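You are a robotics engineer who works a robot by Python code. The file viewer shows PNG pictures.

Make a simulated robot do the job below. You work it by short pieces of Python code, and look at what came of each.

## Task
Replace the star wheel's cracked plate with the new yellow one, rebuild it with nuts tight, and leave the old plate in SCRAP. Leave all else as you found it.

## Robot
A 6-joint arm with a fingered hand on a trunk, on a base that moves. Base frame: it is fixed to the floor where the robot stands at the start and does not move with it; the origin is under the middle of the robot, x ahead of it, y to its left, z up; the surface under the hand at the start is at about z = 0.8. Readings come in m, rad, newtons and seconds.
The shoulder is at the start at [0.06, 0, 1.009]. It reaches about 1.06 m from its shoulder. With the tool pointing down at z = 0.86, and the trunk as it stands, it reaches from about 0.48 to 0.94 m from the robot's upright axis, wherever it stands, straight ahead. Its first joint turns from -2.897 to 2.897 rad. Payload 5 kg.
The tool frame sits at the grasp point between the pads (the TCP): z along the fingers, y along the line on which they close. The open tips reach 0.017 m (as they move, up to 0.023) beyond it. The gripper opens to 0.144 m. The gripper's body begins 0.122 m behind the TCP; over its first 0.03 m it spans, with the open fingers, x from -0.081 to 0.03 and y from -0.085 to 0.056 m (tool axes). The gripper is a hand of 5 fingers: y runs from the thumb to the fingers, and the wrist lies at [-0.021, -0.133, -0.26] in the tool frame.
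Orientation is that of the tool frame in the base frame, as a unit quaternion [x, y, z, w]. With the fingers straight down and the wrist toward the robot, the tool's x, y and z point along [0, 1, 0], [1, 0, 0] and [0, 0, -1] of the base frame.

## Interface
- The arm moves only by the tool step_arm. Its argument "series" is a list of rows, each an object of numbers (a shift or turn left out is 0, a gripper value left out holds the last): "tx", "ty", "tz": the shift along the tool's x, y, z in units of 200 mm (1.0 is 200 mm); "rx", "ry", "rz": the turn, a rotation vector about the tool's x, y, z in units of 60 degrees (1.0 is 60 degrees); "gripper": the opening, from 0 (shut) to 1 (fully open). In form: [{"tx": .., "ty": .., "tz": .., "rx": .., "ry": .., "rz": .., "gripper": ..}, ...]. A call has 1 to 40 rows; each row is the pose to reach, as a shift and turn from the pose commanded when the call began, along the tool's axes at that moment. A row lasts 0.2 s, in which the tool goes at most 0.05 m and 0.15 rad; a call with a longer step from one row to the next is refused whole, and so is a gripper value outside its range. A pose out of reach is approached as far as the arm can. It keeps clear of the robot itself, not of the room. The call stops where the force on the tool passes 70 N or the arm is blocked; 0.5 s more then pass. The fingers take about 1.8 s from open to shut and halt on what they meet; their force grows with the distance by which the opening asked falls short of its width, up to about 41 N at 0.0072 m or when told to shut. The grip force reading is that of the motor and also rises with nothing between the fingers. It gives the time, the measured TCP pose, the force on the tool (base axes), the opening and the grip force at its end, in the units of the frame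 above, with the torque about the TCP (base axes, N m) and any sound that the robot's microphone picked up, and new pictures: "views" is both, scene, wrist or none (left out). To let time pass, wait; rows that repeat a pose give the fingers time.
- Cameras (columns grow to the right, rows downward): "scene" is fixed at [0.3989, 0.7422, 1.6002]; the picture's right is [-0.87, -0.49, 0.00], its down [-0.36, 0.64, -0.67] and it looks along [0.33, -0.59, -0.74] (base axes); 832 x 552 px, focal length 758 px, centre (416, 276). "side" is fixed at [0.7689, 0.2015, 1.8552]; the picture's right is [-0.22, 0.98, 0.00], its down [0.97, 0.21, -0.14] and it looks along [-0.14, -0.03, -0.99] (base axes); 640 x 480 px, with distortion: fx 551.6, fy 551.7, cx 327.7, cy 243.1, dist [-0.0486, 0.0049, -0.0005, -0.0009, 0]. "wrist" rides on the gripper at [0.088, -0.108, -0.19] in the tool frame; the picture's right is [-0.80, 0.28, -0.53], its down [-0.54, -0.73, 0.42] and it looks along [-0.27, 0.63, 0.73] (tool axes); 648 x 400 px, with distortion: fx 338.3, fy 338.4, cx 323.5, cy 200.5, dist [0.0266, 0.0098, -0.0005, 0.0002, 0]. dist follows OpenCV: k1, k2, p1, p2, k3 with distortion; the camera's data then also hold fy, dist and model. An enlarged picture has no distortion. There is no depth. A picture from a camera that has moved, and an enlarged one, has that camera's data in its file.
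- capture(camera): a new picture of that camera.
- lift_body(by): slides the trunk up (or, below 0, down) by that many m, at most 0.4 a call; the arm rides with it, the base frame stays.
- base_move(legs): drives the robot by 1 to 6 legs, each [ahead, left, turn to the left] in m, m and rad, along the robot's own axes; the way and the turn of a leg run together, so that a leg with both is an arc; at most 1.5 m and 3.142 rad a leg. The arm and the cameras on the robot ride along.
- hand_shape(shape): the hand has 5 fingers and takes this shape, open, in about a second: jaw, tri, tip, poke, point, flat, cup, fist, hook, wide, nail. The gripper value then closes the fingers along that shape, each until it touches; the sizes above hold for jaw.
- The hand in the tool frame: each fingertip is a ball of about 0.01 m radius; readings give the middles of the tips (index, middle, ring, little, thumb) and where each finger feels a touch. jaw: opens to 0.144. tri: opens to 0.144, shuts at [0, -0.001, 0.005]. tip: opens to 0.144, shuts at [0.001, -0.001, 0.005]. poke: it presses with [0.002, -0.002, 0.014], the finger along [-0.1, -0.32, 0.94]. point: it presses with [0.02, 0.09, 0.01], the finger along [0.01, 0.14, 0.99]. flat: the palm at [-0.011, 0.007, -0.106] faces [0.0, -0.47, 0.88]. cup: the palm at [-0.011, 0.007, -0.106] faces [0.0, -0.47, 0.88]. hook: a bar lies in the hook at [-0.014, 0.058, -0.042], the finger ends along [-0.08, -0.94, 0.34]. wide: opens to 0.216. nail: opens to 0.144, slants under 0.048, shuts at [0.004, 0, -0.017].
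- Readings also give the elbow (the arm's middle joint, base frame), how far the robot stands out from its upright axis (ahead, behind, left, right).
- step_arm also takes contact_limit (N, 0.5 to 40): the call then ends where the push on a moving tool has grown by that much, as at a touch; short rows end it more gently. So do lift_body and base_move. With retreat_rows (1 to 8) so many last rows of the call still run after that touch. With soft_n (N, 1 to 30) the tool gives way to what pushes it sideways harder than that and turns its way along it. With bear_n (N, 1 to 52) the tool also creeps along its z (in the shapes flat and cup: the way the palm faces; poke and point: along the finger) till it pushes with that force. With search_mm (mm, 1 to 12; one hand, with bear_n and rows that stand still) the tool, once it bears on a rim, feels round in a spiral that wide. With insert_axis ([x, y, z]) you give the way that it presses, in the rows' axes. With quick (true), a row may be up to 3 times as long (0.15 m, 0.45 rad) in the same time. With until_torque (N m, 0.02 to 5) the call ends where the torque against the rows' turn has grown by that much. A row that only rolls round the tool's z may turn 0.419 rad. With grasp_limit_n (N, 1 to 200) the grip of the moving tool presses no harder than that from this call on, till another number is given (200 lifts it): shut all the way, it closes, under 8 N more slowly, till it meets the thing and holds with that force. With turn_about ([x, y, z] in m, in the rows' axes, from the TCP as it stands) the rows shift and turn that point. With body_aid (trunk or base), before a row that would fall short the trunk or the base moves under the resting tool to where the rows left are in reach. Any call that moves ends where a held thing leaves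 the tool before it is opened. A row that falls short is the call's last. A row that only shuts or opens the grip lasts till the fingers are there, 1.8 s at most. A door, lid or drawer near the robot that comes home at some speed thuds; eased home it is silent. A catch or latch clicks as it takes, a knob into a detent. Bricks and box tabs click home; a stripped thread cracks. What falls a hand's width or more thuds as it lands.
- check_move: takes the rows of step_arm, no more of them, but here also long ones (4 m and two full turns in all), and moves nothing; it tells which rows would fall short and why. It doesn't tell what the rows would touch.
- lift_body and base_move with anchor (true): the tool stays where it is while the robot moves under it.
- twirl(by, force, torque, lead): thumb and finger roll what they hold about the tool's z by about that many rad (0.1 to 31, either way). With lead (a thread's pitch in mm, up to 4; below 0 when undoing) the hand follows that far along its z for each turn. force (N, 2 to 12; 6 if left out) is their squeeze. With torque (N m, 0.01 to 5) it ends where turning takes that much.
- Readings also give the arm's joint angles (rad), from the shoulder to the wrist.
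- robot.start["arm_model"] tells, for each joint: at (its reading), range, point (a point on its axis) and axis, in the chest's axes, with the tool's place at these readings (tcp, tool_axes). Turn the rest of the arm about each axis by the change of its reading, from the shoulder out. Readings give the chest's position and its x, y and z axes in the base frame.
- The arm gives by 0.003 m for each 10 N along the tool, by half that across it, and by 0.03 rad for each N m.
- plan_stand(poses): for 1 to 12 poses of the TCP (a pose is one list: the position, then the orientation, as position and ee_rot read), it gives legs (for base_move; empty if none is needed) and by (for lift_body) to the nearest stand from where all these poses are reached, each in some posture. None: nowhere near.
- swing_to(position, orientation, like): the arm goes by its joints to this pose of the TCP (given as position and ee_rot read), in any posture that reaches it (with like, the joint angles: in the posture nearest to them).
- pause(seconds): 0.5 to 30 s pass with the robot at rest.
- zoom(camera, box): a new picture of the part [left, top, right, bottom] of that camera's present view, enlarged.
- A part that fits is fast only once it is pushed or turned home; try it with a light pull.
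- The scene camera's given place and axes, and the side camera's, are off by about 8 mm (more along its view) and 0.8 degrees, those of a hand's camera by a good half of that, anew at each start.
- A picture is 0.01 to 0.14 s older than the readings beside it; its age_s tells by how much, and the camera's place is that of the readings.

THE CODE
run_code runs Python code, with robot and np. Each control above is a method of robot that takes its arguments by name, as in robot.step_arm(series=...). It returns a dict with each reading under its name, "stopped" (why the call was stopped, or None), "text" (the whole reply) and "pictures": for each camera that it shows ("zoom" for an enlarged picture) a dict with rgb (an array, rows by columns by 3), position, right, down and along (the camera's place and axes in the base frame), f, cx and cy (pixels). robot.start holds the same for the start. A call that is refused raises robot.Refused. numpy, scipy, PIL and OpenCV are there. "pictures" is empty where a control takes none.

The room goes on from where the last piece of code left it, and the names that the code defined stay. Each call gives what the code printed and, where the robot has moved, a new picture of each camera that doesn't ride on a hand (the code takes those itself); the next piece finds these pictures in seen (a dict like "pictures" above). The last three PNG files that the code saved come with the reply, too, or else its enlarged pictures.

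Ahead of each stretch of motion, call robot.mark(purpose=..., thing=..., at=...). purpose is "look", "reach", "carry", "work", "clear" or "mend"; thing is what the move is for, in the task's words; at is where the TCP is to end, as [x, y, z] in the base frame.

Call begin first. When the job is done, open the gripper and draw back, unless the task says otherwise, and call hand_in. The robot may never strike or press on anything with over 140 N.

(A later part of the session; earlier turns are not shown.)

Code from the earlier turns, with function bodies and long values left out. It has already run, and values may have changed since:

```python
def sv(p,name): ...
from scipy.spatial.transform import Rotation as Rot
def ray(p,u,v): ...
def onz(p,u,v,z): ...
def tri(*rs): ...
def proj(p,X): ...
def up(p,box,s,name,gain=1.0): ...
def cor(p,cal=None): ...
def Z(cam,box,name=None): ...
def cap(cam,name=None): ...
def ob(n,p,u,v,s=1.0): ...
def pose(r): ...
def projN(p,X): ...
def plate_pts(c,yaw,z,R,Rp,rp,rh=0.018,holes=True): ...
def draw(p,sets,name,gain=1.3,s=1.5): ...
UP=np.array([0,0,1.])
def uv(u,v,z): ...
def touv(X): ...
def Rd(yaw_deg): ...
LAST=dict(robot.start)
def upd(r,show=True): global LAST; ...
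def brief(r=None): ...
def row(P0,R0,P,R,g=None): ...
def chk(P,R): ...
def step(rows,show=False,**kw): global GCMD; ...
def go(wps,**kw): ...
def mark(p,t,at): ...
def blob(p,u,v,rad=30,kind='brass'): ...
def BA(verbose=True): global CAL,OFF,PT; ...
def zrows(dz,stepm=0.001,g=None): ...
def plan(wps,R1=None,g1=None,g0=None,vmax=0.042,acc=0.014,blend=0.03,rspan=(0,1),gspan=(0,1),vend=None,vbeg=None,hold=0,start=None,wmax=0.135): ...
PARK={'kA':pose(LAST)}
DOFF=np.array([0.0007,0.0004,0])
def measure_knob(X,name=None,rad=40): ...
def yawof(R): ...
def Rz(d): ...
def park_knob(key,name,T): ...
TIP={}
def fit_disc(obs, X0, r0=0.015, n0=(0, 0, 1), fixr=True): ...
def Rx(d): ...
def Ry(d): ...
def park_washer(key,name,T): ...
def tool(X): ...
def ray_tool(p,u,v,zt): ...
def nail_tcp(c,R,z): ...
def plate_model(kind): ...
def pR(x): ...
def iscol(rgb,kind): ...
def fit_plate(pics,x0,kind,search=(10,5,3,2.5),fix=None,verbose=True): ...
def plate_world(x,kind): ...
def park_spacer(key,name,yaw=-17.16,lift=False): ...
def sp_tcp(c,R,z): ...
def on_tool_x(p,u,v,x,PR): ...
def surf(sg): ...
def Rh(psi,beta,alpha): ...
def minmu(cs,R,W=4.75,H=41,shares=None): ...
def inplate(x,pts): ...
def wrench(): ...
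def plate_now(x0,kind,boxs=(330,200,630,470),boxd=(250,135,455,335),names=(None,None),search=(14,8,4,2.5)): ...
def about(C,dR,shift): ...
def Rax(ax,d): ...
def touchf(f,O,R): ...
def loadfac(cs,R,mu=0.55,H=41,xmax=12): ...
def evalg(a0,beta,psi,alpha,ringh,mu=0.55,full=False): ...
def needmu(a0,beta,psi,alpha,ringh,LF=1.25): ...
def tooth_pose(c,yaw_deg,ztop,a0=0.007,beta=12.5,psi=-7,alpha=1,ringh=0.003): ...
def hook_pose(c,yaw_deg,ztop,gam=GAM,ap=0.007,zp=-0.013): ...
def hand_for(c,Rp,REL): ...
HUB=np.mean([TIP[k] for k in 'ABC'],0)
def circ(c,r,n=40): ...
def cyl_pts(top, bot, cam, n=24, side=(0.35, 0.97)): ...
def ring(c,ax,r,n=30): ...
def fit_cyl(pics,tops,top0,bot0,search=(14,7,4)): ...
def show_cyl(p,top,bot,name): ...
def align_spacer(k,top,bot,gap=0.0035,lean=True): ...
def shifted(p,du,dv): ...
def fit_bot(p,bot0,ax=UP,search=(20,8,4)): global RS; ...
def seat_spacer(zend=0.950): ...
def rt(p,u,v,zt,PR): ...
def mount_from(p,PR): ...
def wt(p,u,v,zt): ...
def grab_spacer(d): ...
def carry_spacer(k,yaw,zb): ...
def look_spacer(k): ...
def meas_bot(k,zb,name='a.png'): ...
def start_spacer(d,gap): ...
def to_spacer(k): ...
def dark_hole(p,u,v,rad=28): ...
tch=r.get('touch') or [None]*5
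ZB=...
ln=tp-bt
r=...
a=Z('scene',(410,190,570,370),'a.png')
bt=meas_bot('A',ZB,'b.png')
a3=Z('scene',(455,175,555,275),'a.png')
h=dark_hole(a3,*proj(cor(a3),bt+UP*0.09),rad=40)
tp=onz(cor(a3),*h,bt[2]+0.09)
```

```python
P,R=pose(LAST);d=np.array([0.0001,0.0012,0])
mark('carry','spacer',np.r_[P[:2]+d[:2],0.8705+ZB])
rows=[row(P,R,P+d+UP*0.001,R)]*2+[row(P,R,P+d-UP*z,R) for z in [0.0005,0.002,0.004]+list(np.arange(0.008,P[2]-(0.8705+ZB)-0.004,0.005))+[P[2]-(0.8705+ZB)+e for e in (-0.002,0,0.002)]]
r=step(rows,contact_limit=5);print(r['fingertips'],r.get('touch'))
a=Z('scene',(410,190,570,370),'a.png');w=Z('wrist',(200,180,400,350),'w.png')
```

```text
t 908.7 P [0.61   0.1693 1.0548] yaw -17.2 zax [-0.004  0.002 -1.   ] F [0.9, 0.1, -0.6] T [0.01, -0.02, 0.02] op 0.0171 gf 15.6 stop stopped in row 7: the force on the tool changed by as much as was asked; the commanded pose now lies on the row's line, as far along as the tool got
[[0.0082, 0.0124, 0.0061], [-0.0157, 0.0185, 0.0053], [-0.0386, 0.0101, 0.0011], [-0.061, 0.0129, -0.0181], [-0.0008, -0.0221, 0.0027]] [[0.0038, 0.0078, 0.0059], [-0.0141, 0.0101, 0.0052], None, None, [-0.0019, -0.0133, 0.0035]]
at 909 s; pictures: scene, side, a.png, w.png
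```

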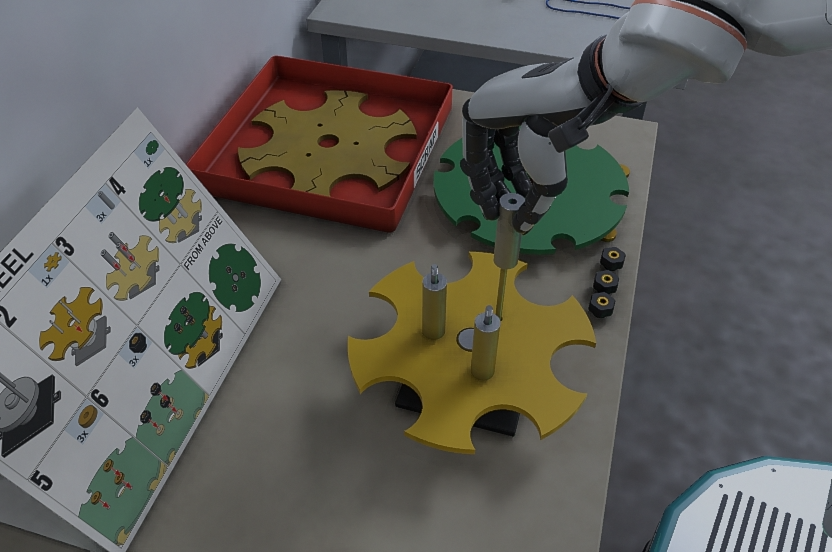

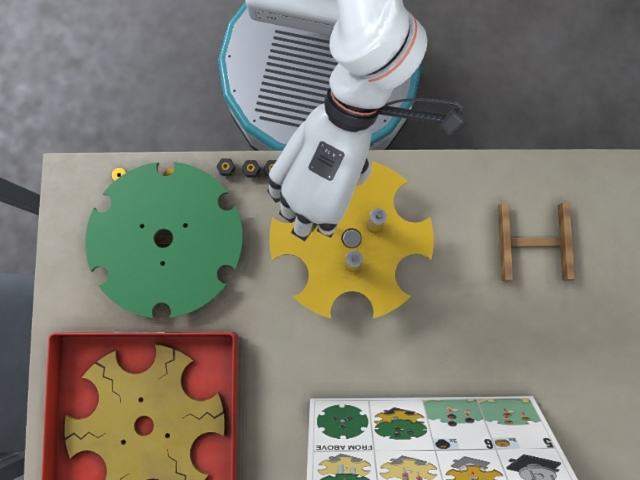

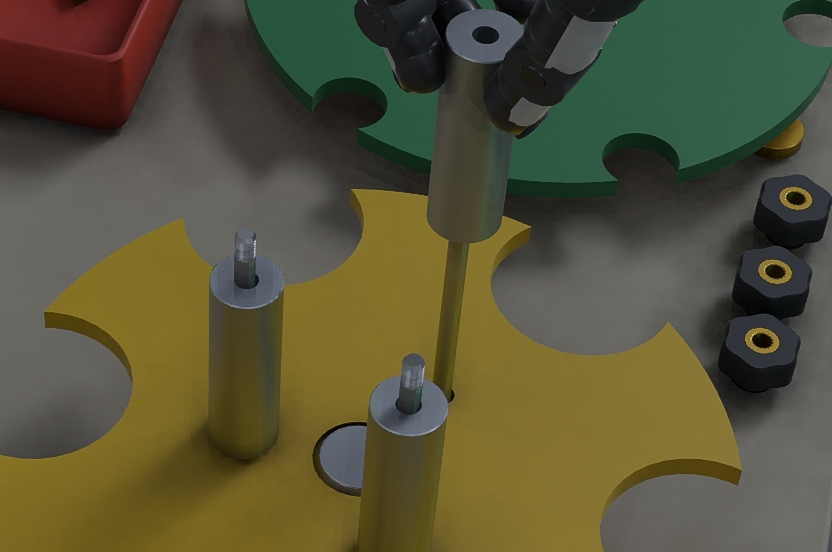

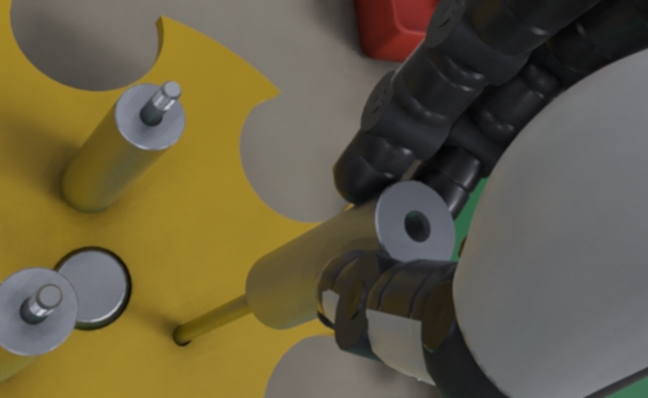

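```python
bt=meas_bot('A',ZB,'b.png')
a3=Z('scene',(455,175,555,275))
h=dark_hole(a3,*proj(cor(a3),bt+UP*0.09),rad=40);tp=onz(cor(a3),*h,bt[2]+0.09);print(h,((tp-TIP['A'])*1000).round(1))
w2=Z('wrist',(215,262,305,342));show_cyl(w2,tp,bt,'w.png')
a2=Z('scene',(480,240,530,290),'a.png')
```

```text
r 0.0140 n 52 med px 0.24
offset mm [ -0.21  -1.95 -12.52]
[458.20027663 145.5626556 ] [-0.2 -1.2 77.5]
at 909 s; pictures: b.png, w.png, a.png
```

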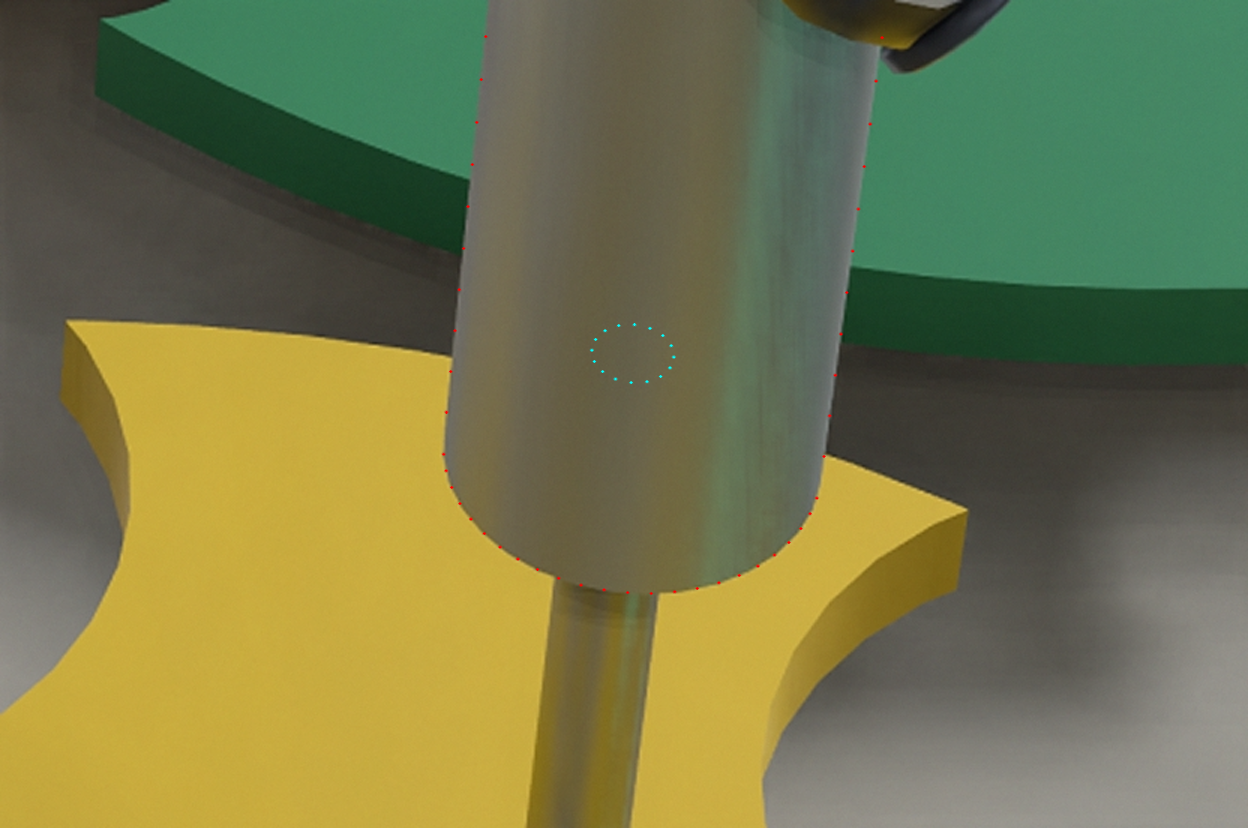

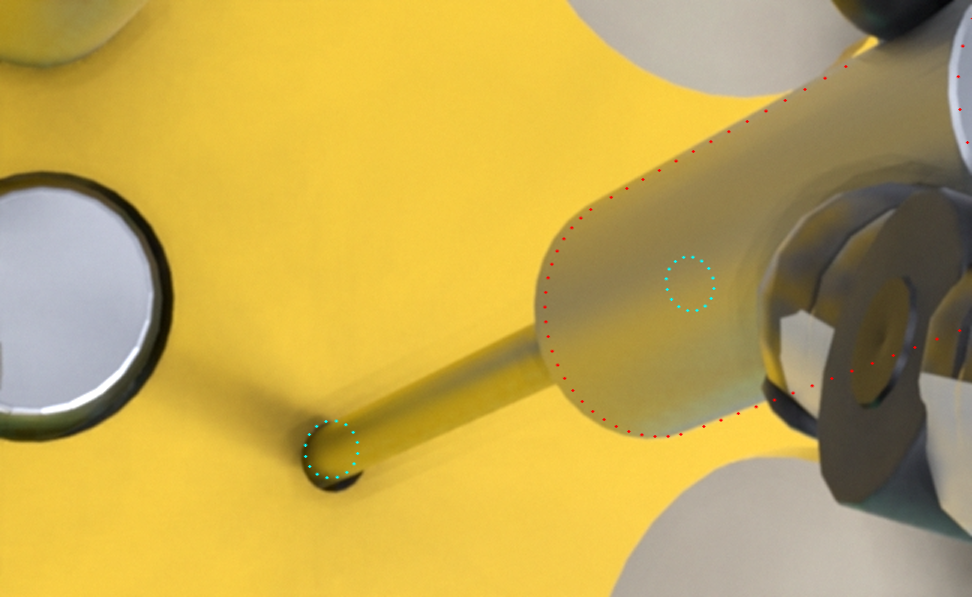

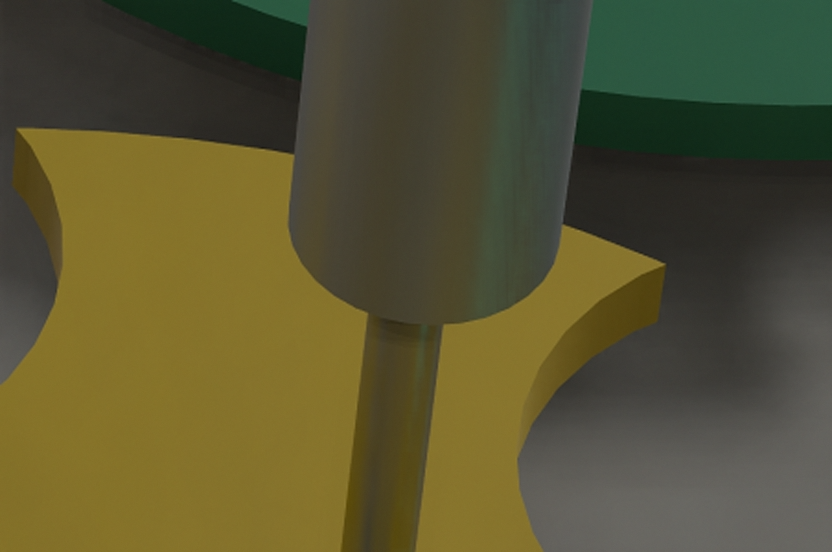

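```python
P,R=pose(LAST);d=np.array([0.0010,0.0010,0])
mark('carry','spacer',np.r_[P[:2]+d[:2],0.8705+ZB])
r=step([row(P,R,P+d+UP*0.002,R)]*2)
bt=meas_bot('A',ZB,'b.png')
```

```text
t 909.2 P [0.6103 0.1703 1.0581] yaw -17.2 zax [-0.004  0.002 -1.   ] F [-0.7, -0.6, -1.0] T [0.04, 0.0, -0.03] op 0.0171 gf 15.2 stop None
r 0.0140 n 52 med px 0.28
offset mm [-0.67  0.57 -9.22]
at 909 s; pictures: scene, side, b.png
```

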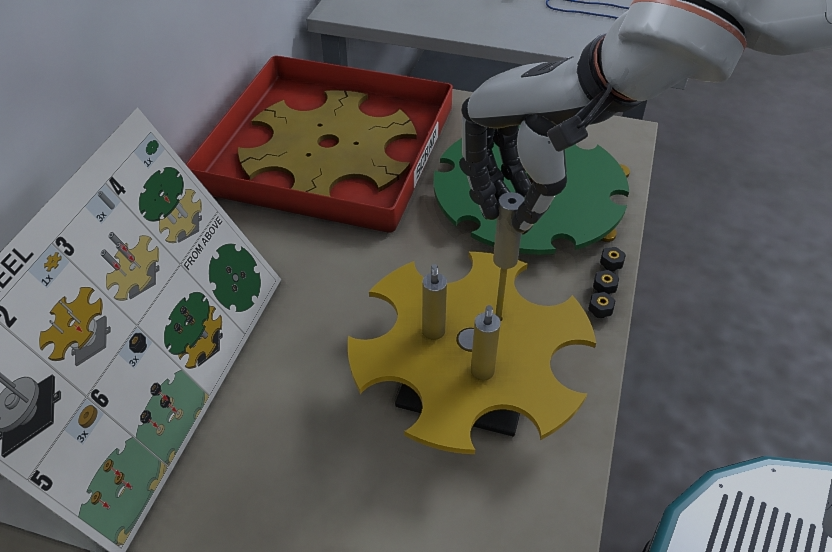

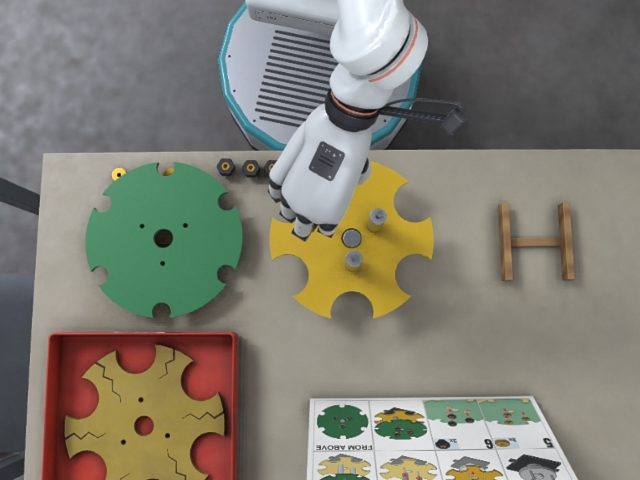

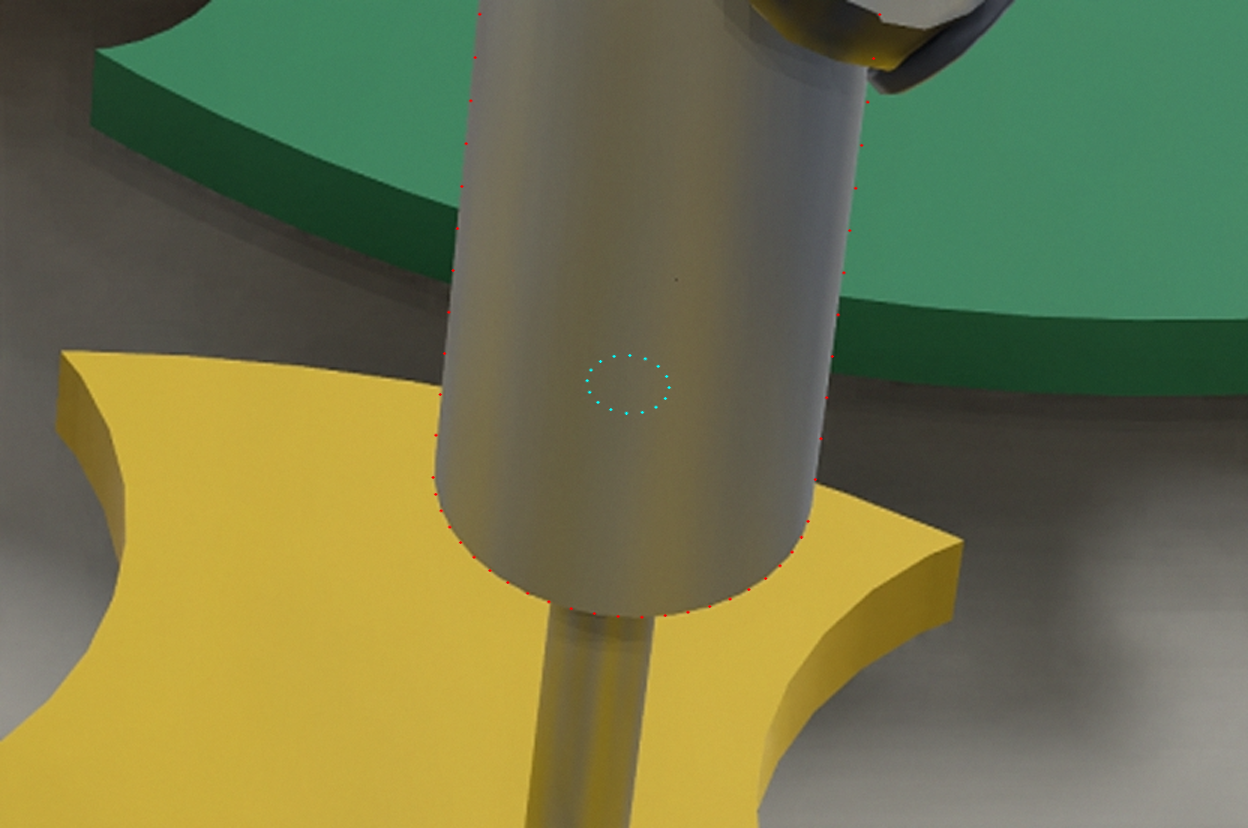

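```python
P,R=pose(LAST);d=np.array([0.0007,0.0004,0]);H=P[2]-(0.8705+ZB)
mark('carry','spacer',np.r_[P[:2]+d[:2],0.8705+ZB])
rows=[row(P,R,P+d,R)]+[row(P,R,P+d-UP*z,R) for z in [0.001,0.002,0.003,0.005]+list(np.arange(0.008,H-0.004,0.005))+[H+e for e in (-0.002,0,0.002)]]
r=step(rows,contact_limit=5);print(r['fingertips'],r.get('touch'))
a=Z('scene',(410,190,570,370),'a.png');w=Z('wrist',(200,180,400,350),'w.png')
```

```text
t 915.4 P [0.6097 0.1709 0.951 ] yaw -17.2 zax [-0.001  0.002 -1.   ] F [0.0, -1.3, 0.5] T [-0.02, -0.04, -0.01] op 0.0165 gf 14.7 stop stopped in row 27: the force on the tool changed by as much as was asked; the commanded pose now lies on the row's line, as far along as the tool got
[[0.0096, 0.0134, 0.0052], [-0.0158, 0.0188, 0.0051], [-0.0386, 0.0101, 0.0011], [-0.061, 0.0129, -0.0181], [0.0006, -0.0217, 0.0038]] [[0.0036, 0.0074, 0.0053], [-0.0126, 0.0102, 0.0056], None, None, [-0.002, -0.0138, 0.0035]]
at 915 s; pictures: scene, side, a.png, w.png
```

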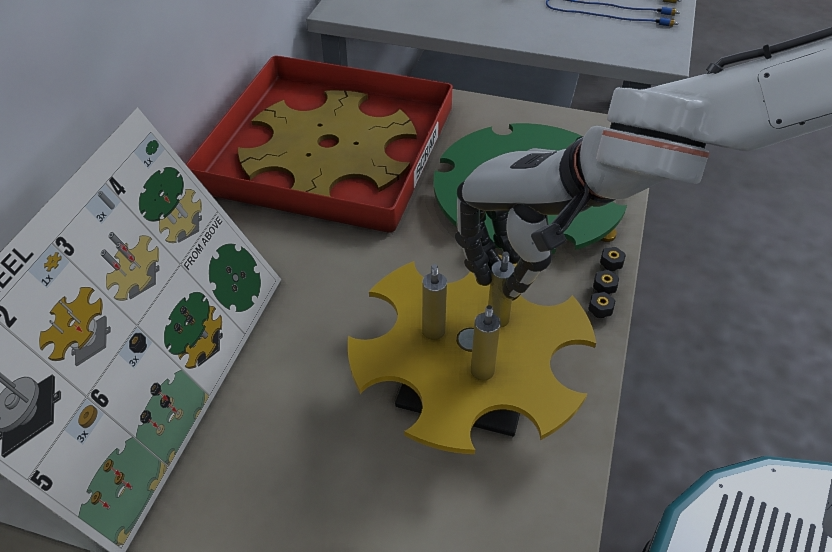

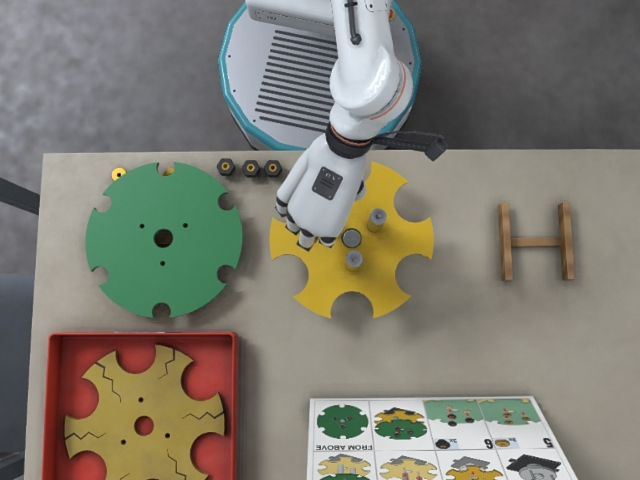

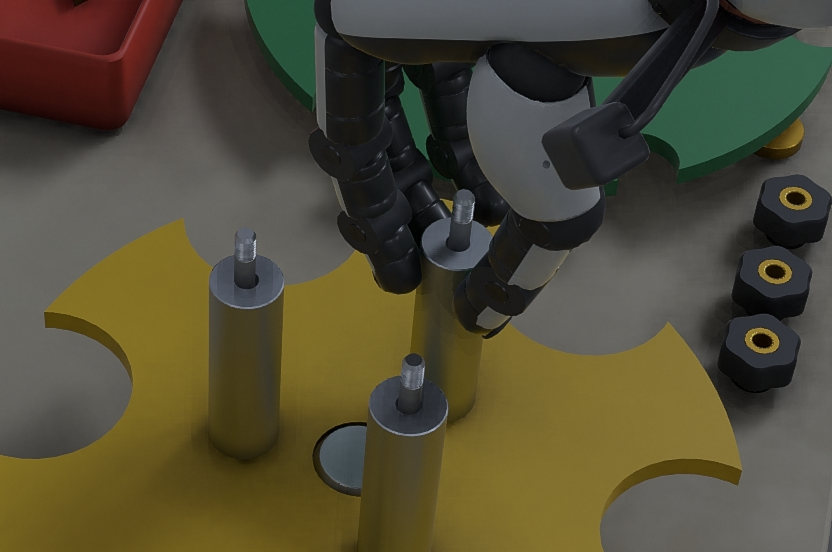

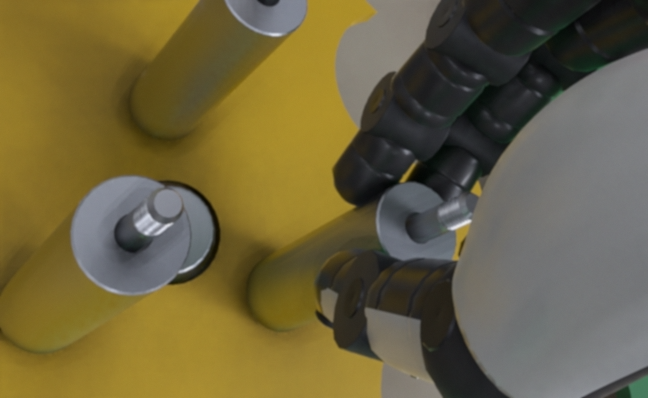

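```python
b=Z('side',(70,150,270,330));a=Z('scene',(420,105,650,265))
GX=fit_plate([b],np.r_[uv(0.644,-0.2936,0.8368),np.radians(13.3),0,0],'green',search=(10,6,4,2.5),fix=(2,4,5))
draw(b,[plate_world(GX,'green')],'b.png',1.0)
RG=Rd(-17.0)
PG=np.r_[GX[:2]+DOFF[:2],0.832]+RG@np.array([0.001,0.0815,0]);print(PG,PARK['green'][0])
P,R=pose(LAST)
mark('clear','spacer',np.r_[P[:2],1.03])
step([{'gripper':0.33}])
P,R=pose(LAST)
mark('reach','green plate',PG)
r=go([np.r_[P[:2],1.045],np.r_[PG[:2],0.97],PG+UP*0.03],R1=RG,g1=1.0,g0=0.33,vmax=0.045,blend=[0.03,0.06],rspan=(0.22,0.85),gspan=(0.2,0.6),vbeg=(0.02,0.02),vend=(0.02,0.01),hold=2,grasp_limit_n=200)
w=cap('wrist');draw(w,[plate_world(GX,'green')],'w.png',1.3,2)
xw=fit_plate([w],GX,'green',search=(6,4,2.5),fix=(2,4,5));print(tool(xw[:3]),tool(GX[:3]),r['fingertips'])
```

```text
plate [ 0.69   -0.1406  0.8368] yaw 13.12 tilt x,y 0.00 -0.00 n [366] med mm 0.36
[ 0.7689132  -0.16308442  0.832     ] [ 0.7706 -0.1627  0.8333]
t 916.8 P [0.6098 0.1713 0.9509] yaw -17.2 zax [-0.004  0.002 -1.   ] F [-0.1, -0.3, -0.5] T [-0.03, 0.02, -0.02] op 0.0479 gf 0.0 stop None
t 921.6 P [ 0.7723 -0.1629  0.8633] yaw -16.8 zax [ 0.002 -0.003 -1.   ] F [0.8, -1.1, -0.9] T [-0.02, 0.0, -0.02] op 0.1394 gf 0.0 stop None
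plate [ 0.6918 -0.1398  0.8368] yaw 13.34 tilt x,y 0.00 -0.00 n [123] med mm 0.18
[-0.0011 -0.0839  0.0262] [-0.0024 -0.0853  0.0262] [[0.0089, 0.0821, 0.0037], [-0.0159, 0.081, 0.0064], [-0.0389, 0.082, 0.001], [-0.0591, 0.0774, -0.0244], [0.0008, -0.0827, 0.0033]]
at 922 s; pictures: scene, side, b.png, w.png
```

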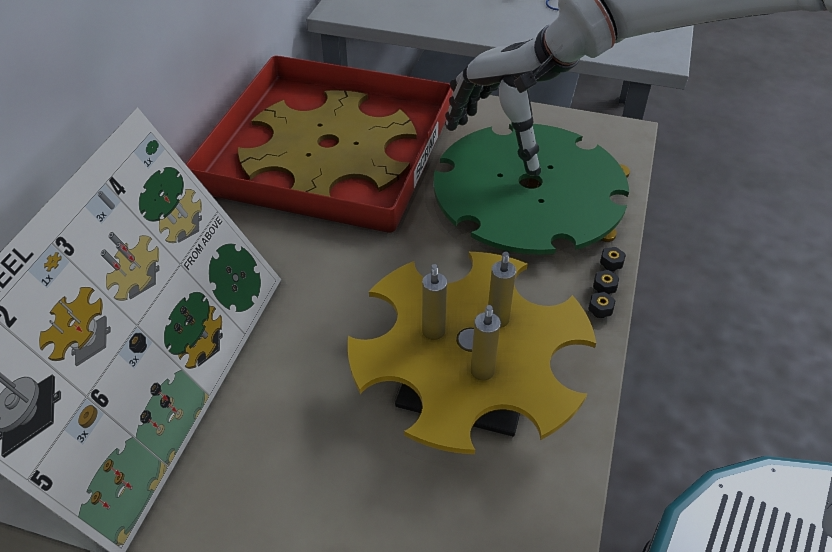

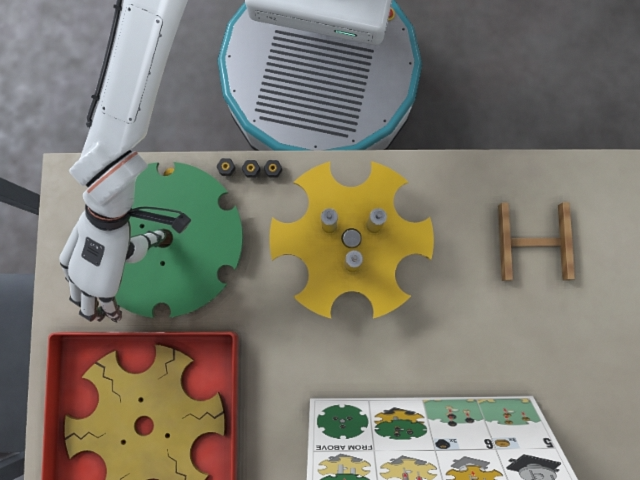

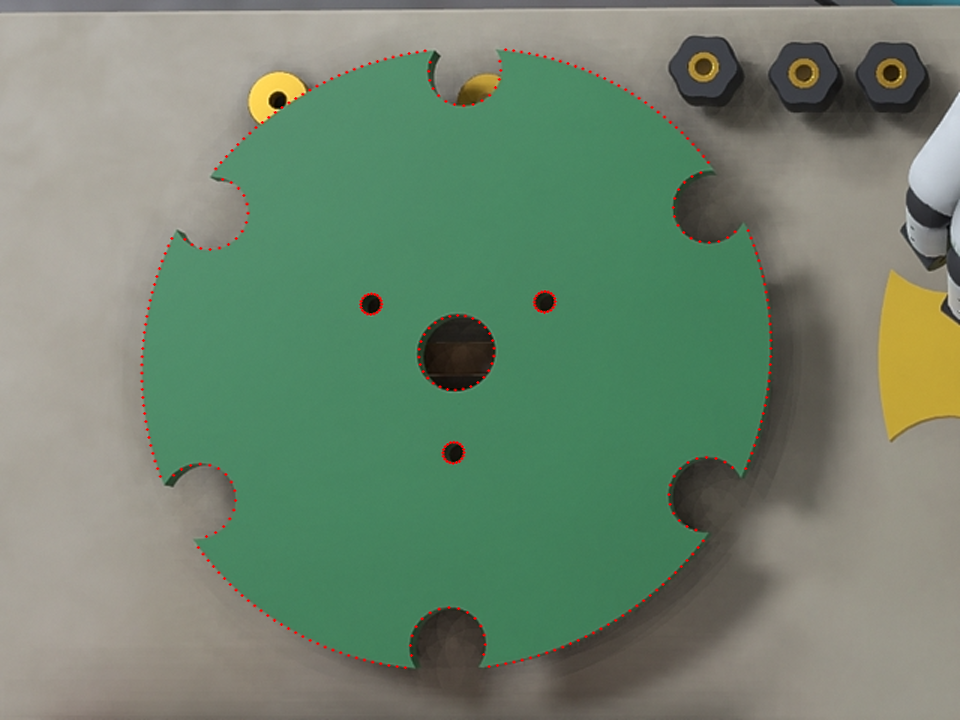

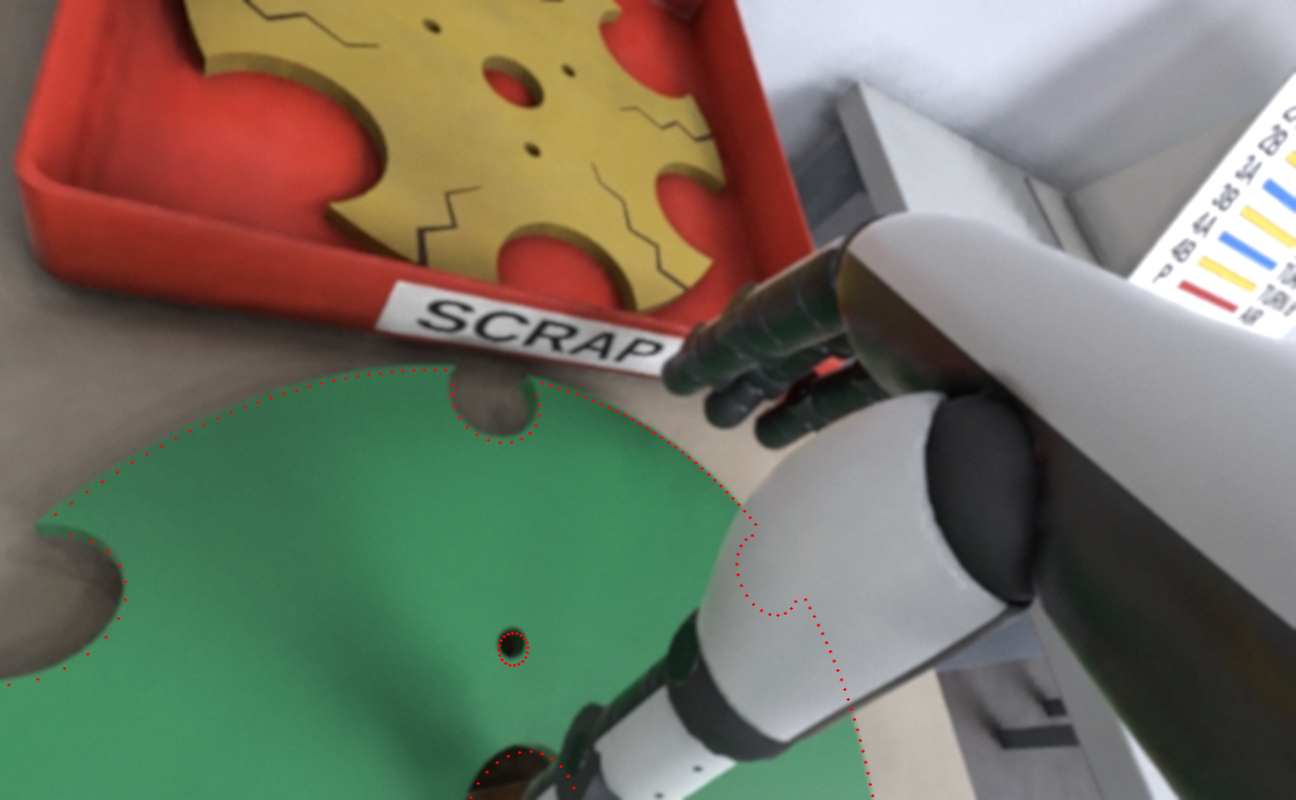

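```python
P,R=pose(LAST)
PG=P+R@np.array([0,-0.0022,0]);PG[2]=0.8322
mark('reach','green plate',PG)
r=go([np.r_[PG[:2],0.855],PG],vmax=0.008,acc=0.004,blend=0.004,contact_limit=4)
print(r['fingertips'],r.get('touch'))
if r['stopped'] is None:
    r=step([{'gripper':0.0}]*3,grasp_limit_n=200);print(r['fingertips'],r.get('touch'))
w=cap('wrist','w.png');a=Z('scene',(420,80,650,265),'a.png')
```

```text
t 923.5 P [ 0.7699 -0.1631  0.8314] yaw -16.8 zax [ 0.002 -0.003 -1.   ] F [0.1, -0.1, -0.1] T [-0.08, -0.01, -0.02] op 0.1394 gf 0.1 stop None
[[0.0089, 0.0821, 0.0037], [-0.0159, 0.081, 0.0064], [-0.0389, 0.082, 0.001], [-0.0591, 0.0774, -0.0244], [0.0008, -0.0827, 0.0033]] None
t 925.0 P [ 0.7699 -0.1608  0.8316] yaw -16.7 zax [ 0.007 -0.002 -1.   ] F [-1.1, 0.3, 1.0] T [0.04, -0.23, 0.1] op 0.1278 gf 40.3 stop None
[[0.0093, 0.0736, 0.0051], [-0.0158, 0.0706, 0.0062], [-0.039, 0.0714, 0.0006], [-0.0606, 0.0708, -0.0211], [0.0007, -0.0709, 0.005]] [[0.0071, 0.0651, -0.0023], [-0.0139, 0.064, 0.0063], [-0.0371, 0.0644, 0.0005], None, [0.0012, -0.0632, -0.0003]]
at 925 s; pictures: scene, side, w.png, a.png
```

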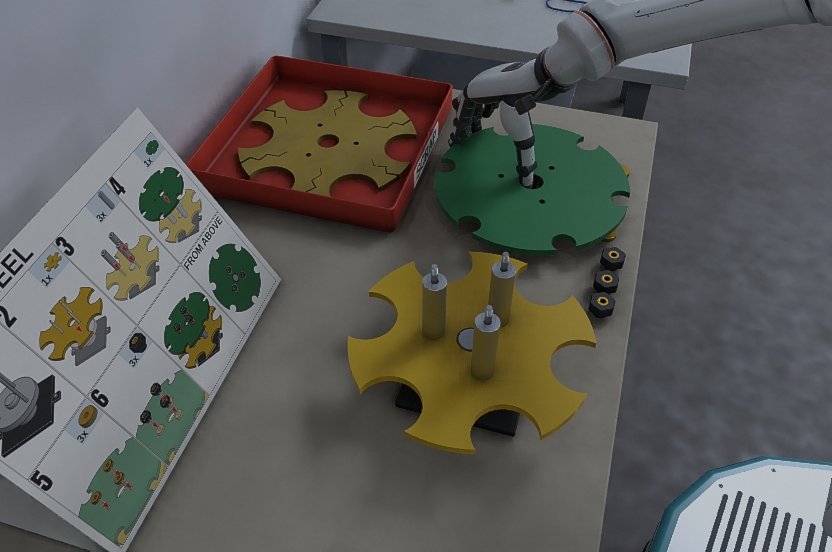

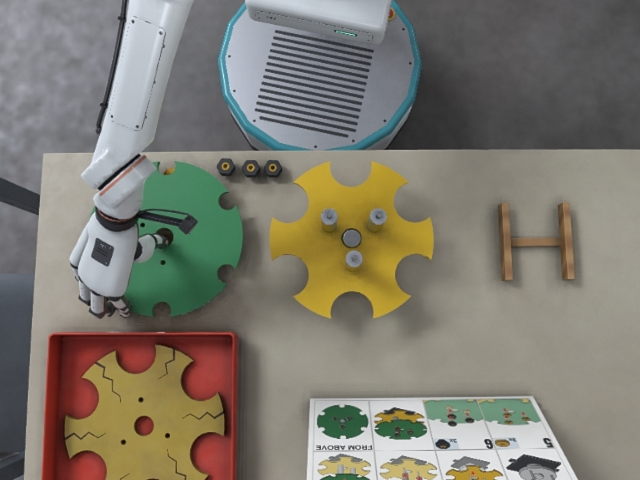

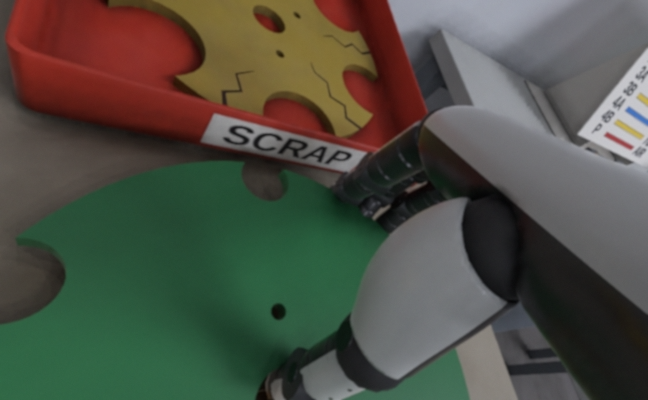

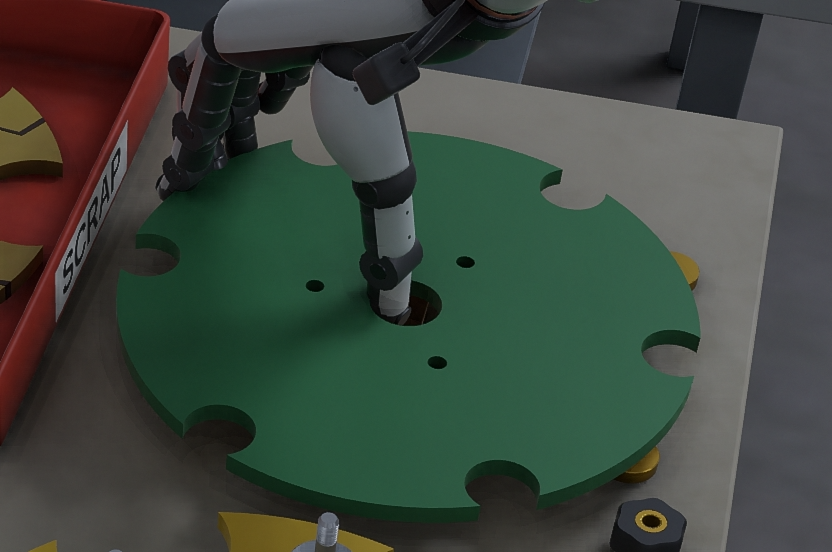

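```python
b=Z('side',(70,150,270,330))
xg=fit_plate([a,b],GX,'green',search=(8,5,3,2.5));tg=tool(xg[:3]);print(tg)
P,R=pose(LAST);dy=12.76-np.degrees(xg[3]);R1=Rd(yawof(R)+dy)
PH=np.r_[HUB[:2],0]-R1@np.r_[tg[:2],0];PH[2]=1.002;print(PH,yawof(R1))
mark('carry','green plate',np.r_[PH[:2],0.967])
r=go([np.r_[P[:2],1.025],np.r_[PH[:2],1.03],PH],R1=R1,vmax=0.035,acc=0.008,blend=[0.08,0.022],rspan=(0.2,0.8),vbeg=(0.01,0.006),vend=(0.015,0.006),hold=1)
P,R=pose(LAST)
def holes(x):
    for k,ang in (('C',0),('B',120),('A',240)):
        h=x[:3]+pR(x)@np.array([0.048*np.cos(np.radians(ang)),0.048*np.sin(np.radians(ang)),-0.01]);print(k,((h-TIP[k])*1000).round(1),end='  ')
    print()
a=Z('scene',(320,150,640,420));b=Z('side',(240,135,465,335));w=cap('wrist')
x=fit_plate([a,b],np.r_[P+R@tg,np.radians(12.76),0,0],'green',search=(14,8,4,2.5));holes(x)
draw(a,[plate_world(x,'green'),np.array([TIP[k] for k in 'ABC'])],'a.png');draw(b,[plate_world(x,'green'),np.array([TIP[k] for k in 'ABC'])],'b.png',1.0)
```

```text
plate [ 0.6885 -0.1403  0.8374] yaw 12.80 tilt x,y 0.12 0.10 n [330, 223] med mm 0.19
[-0.0037 -0.0838 -0.0064]
[0.70144744 0.18756762 1.002     ] -16.716897190936336
t 930.8 P [0.7024 0.187  1.0031] yaw -16.7 zax [-0.01   0.003 -1.   ] F [-0.2, 0.5, -6.8] T [-0.13, -0.44, -0.02] op 0.1278 gf 41.1 stop None
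plate [0.6233 0.2092 1.0082] yaw 12.29 tilt x,y -1.22 1.74 n [317, 213] med mm 0.27
C [3.1 0.4 9.3]  B [ 3.   1.5 11.2]  A [ 2.6  0.8 12.1]
at 931 s; pictures: scene, side, a.png, b.png
```

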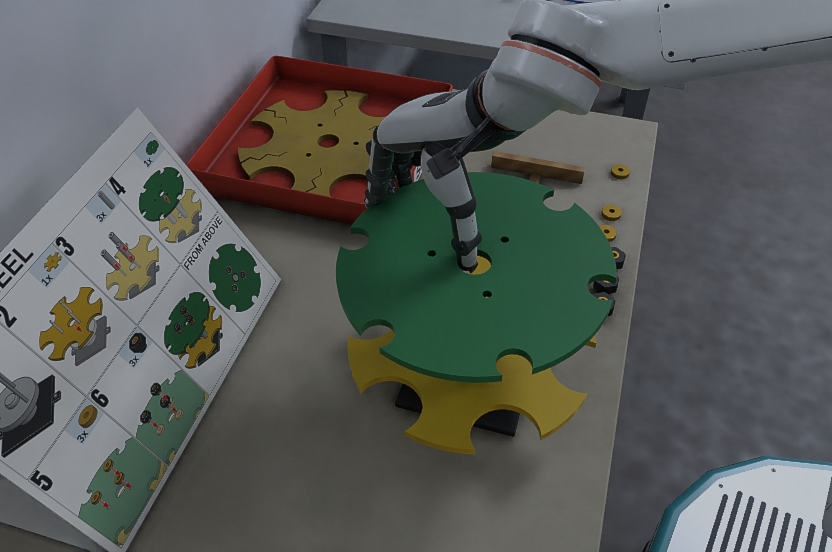

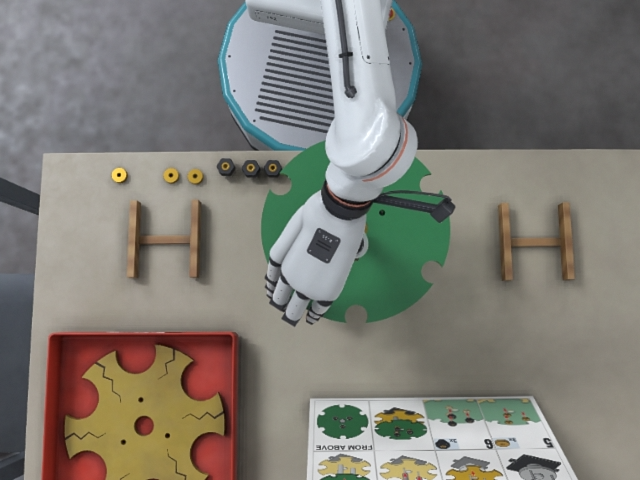

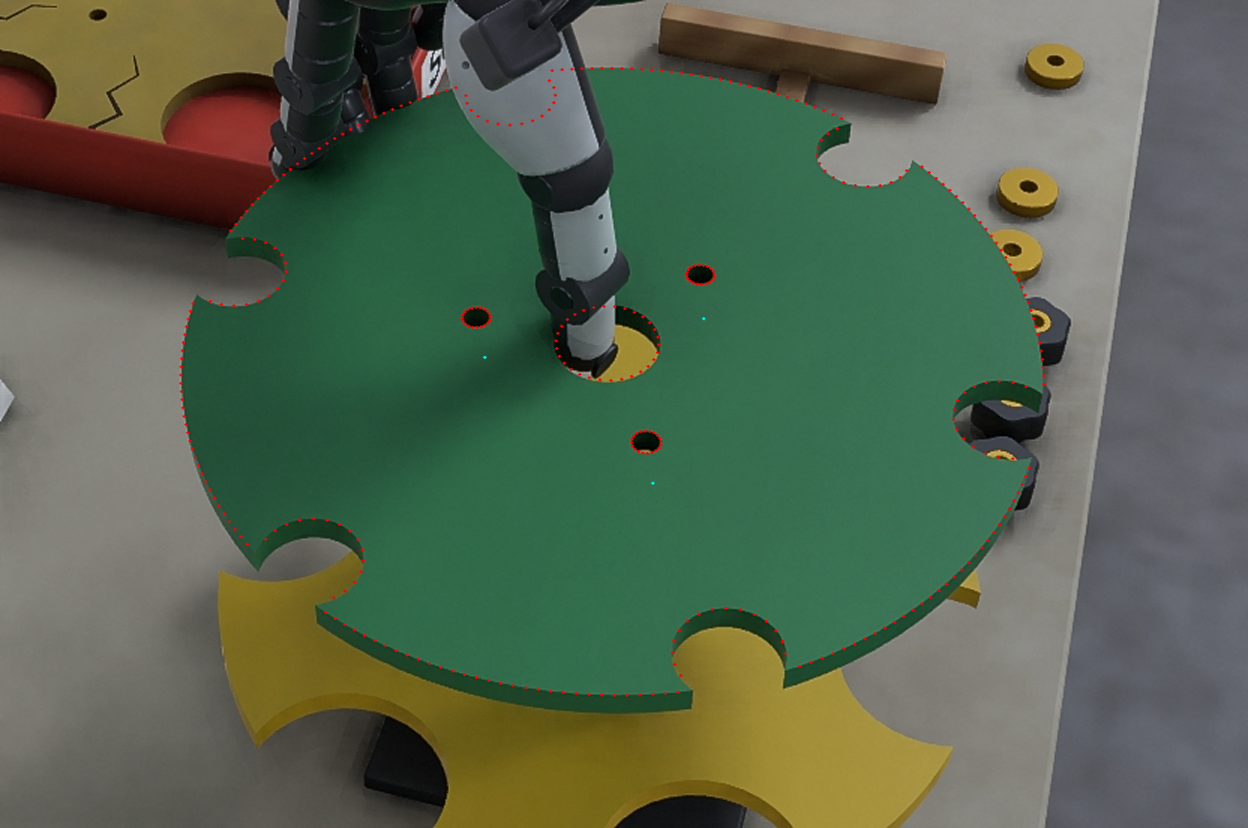

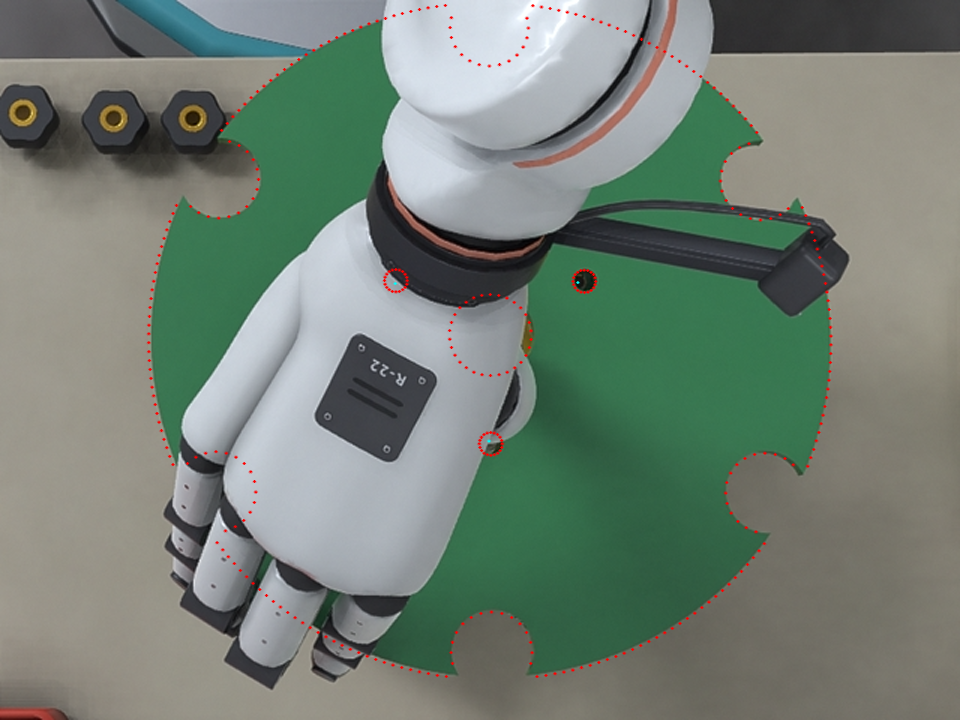

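```python
def plate_to(x,ztop,n=(0.35,0.75,1.0,1.0),level=True,**kw):
    P,R=pose(LAST);Rt=Rot.from_euler('z',12.76,degrees=True).as_matrix()
    wv=Rot.from_matrix(Rt@pR(x).T).as_rotvec()*(1 if level else np.array([0,0,1]));C=x[:3];Ct=np.r_[HUB[:2],ztop];rows=[]
    for f in n:
        g=min(1,f*1.35);dR=Rot.from_rotvec(wv*g).as_matrix()
        rows.append(row(P,R,C+(Ct-C)*np.array([g,g,f])+dR@(P-C),dR@R))
    return step(rows,**kw)
mark('carry','green plate',np.r_[P[:2]+[-0.003,-0.001],0.967])
r=plate_to(x,1.0003)
a=Z('scene',(320,150,640,420));b=Z('side',(240,135,465,335))
x=fit_plate([a,b],np.r_[HUB[:2],1.0,np.radians(12.76),0,0],'green',search=(10,6,4,2.5));holes(x)
st=np.vstack([circ(TIP[k],0.003) for k in 'ABC'])
w=cap('wrist');c=proj(cor(w),TIP['C']);w=Z('wrist',(c[0]-40,c[1]-32,c[0]+40,c[1]+32));draw(w,[plate_world(x,'green'),st],'w.png',1.5)
b2=Z('side',(345,195,405,275));draw(b2,[plate_world(x,'green'),st],'b.png',1.5)
a2=Z('scene',(415,225,535,315));draw(a2,[plate_world(x,'green'),st],'a.png',1.6)
```

```text
t 931.8 P [0.7001 0.1855 0.9976] yaw -16.5 zax [ 0.027  0.02  -0.999] F [0.0, 0.4, -5.3] T [-0.15, -0.48, 0.0] op 0.1284 gf 41.2 stop None
plate [0.6203 0.2069 1.0001] yaw 12.90 tilt x,y -0.11 -0.15 n [317, 222] med mm 0.26
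C [ 0.4 -1.1  3. ]  B [-0.1 -1.   2.7]  A [ 0.4 -1.5  2.6]
at 932 s; pictures: scene, side, w.png, b.png, a.png
```

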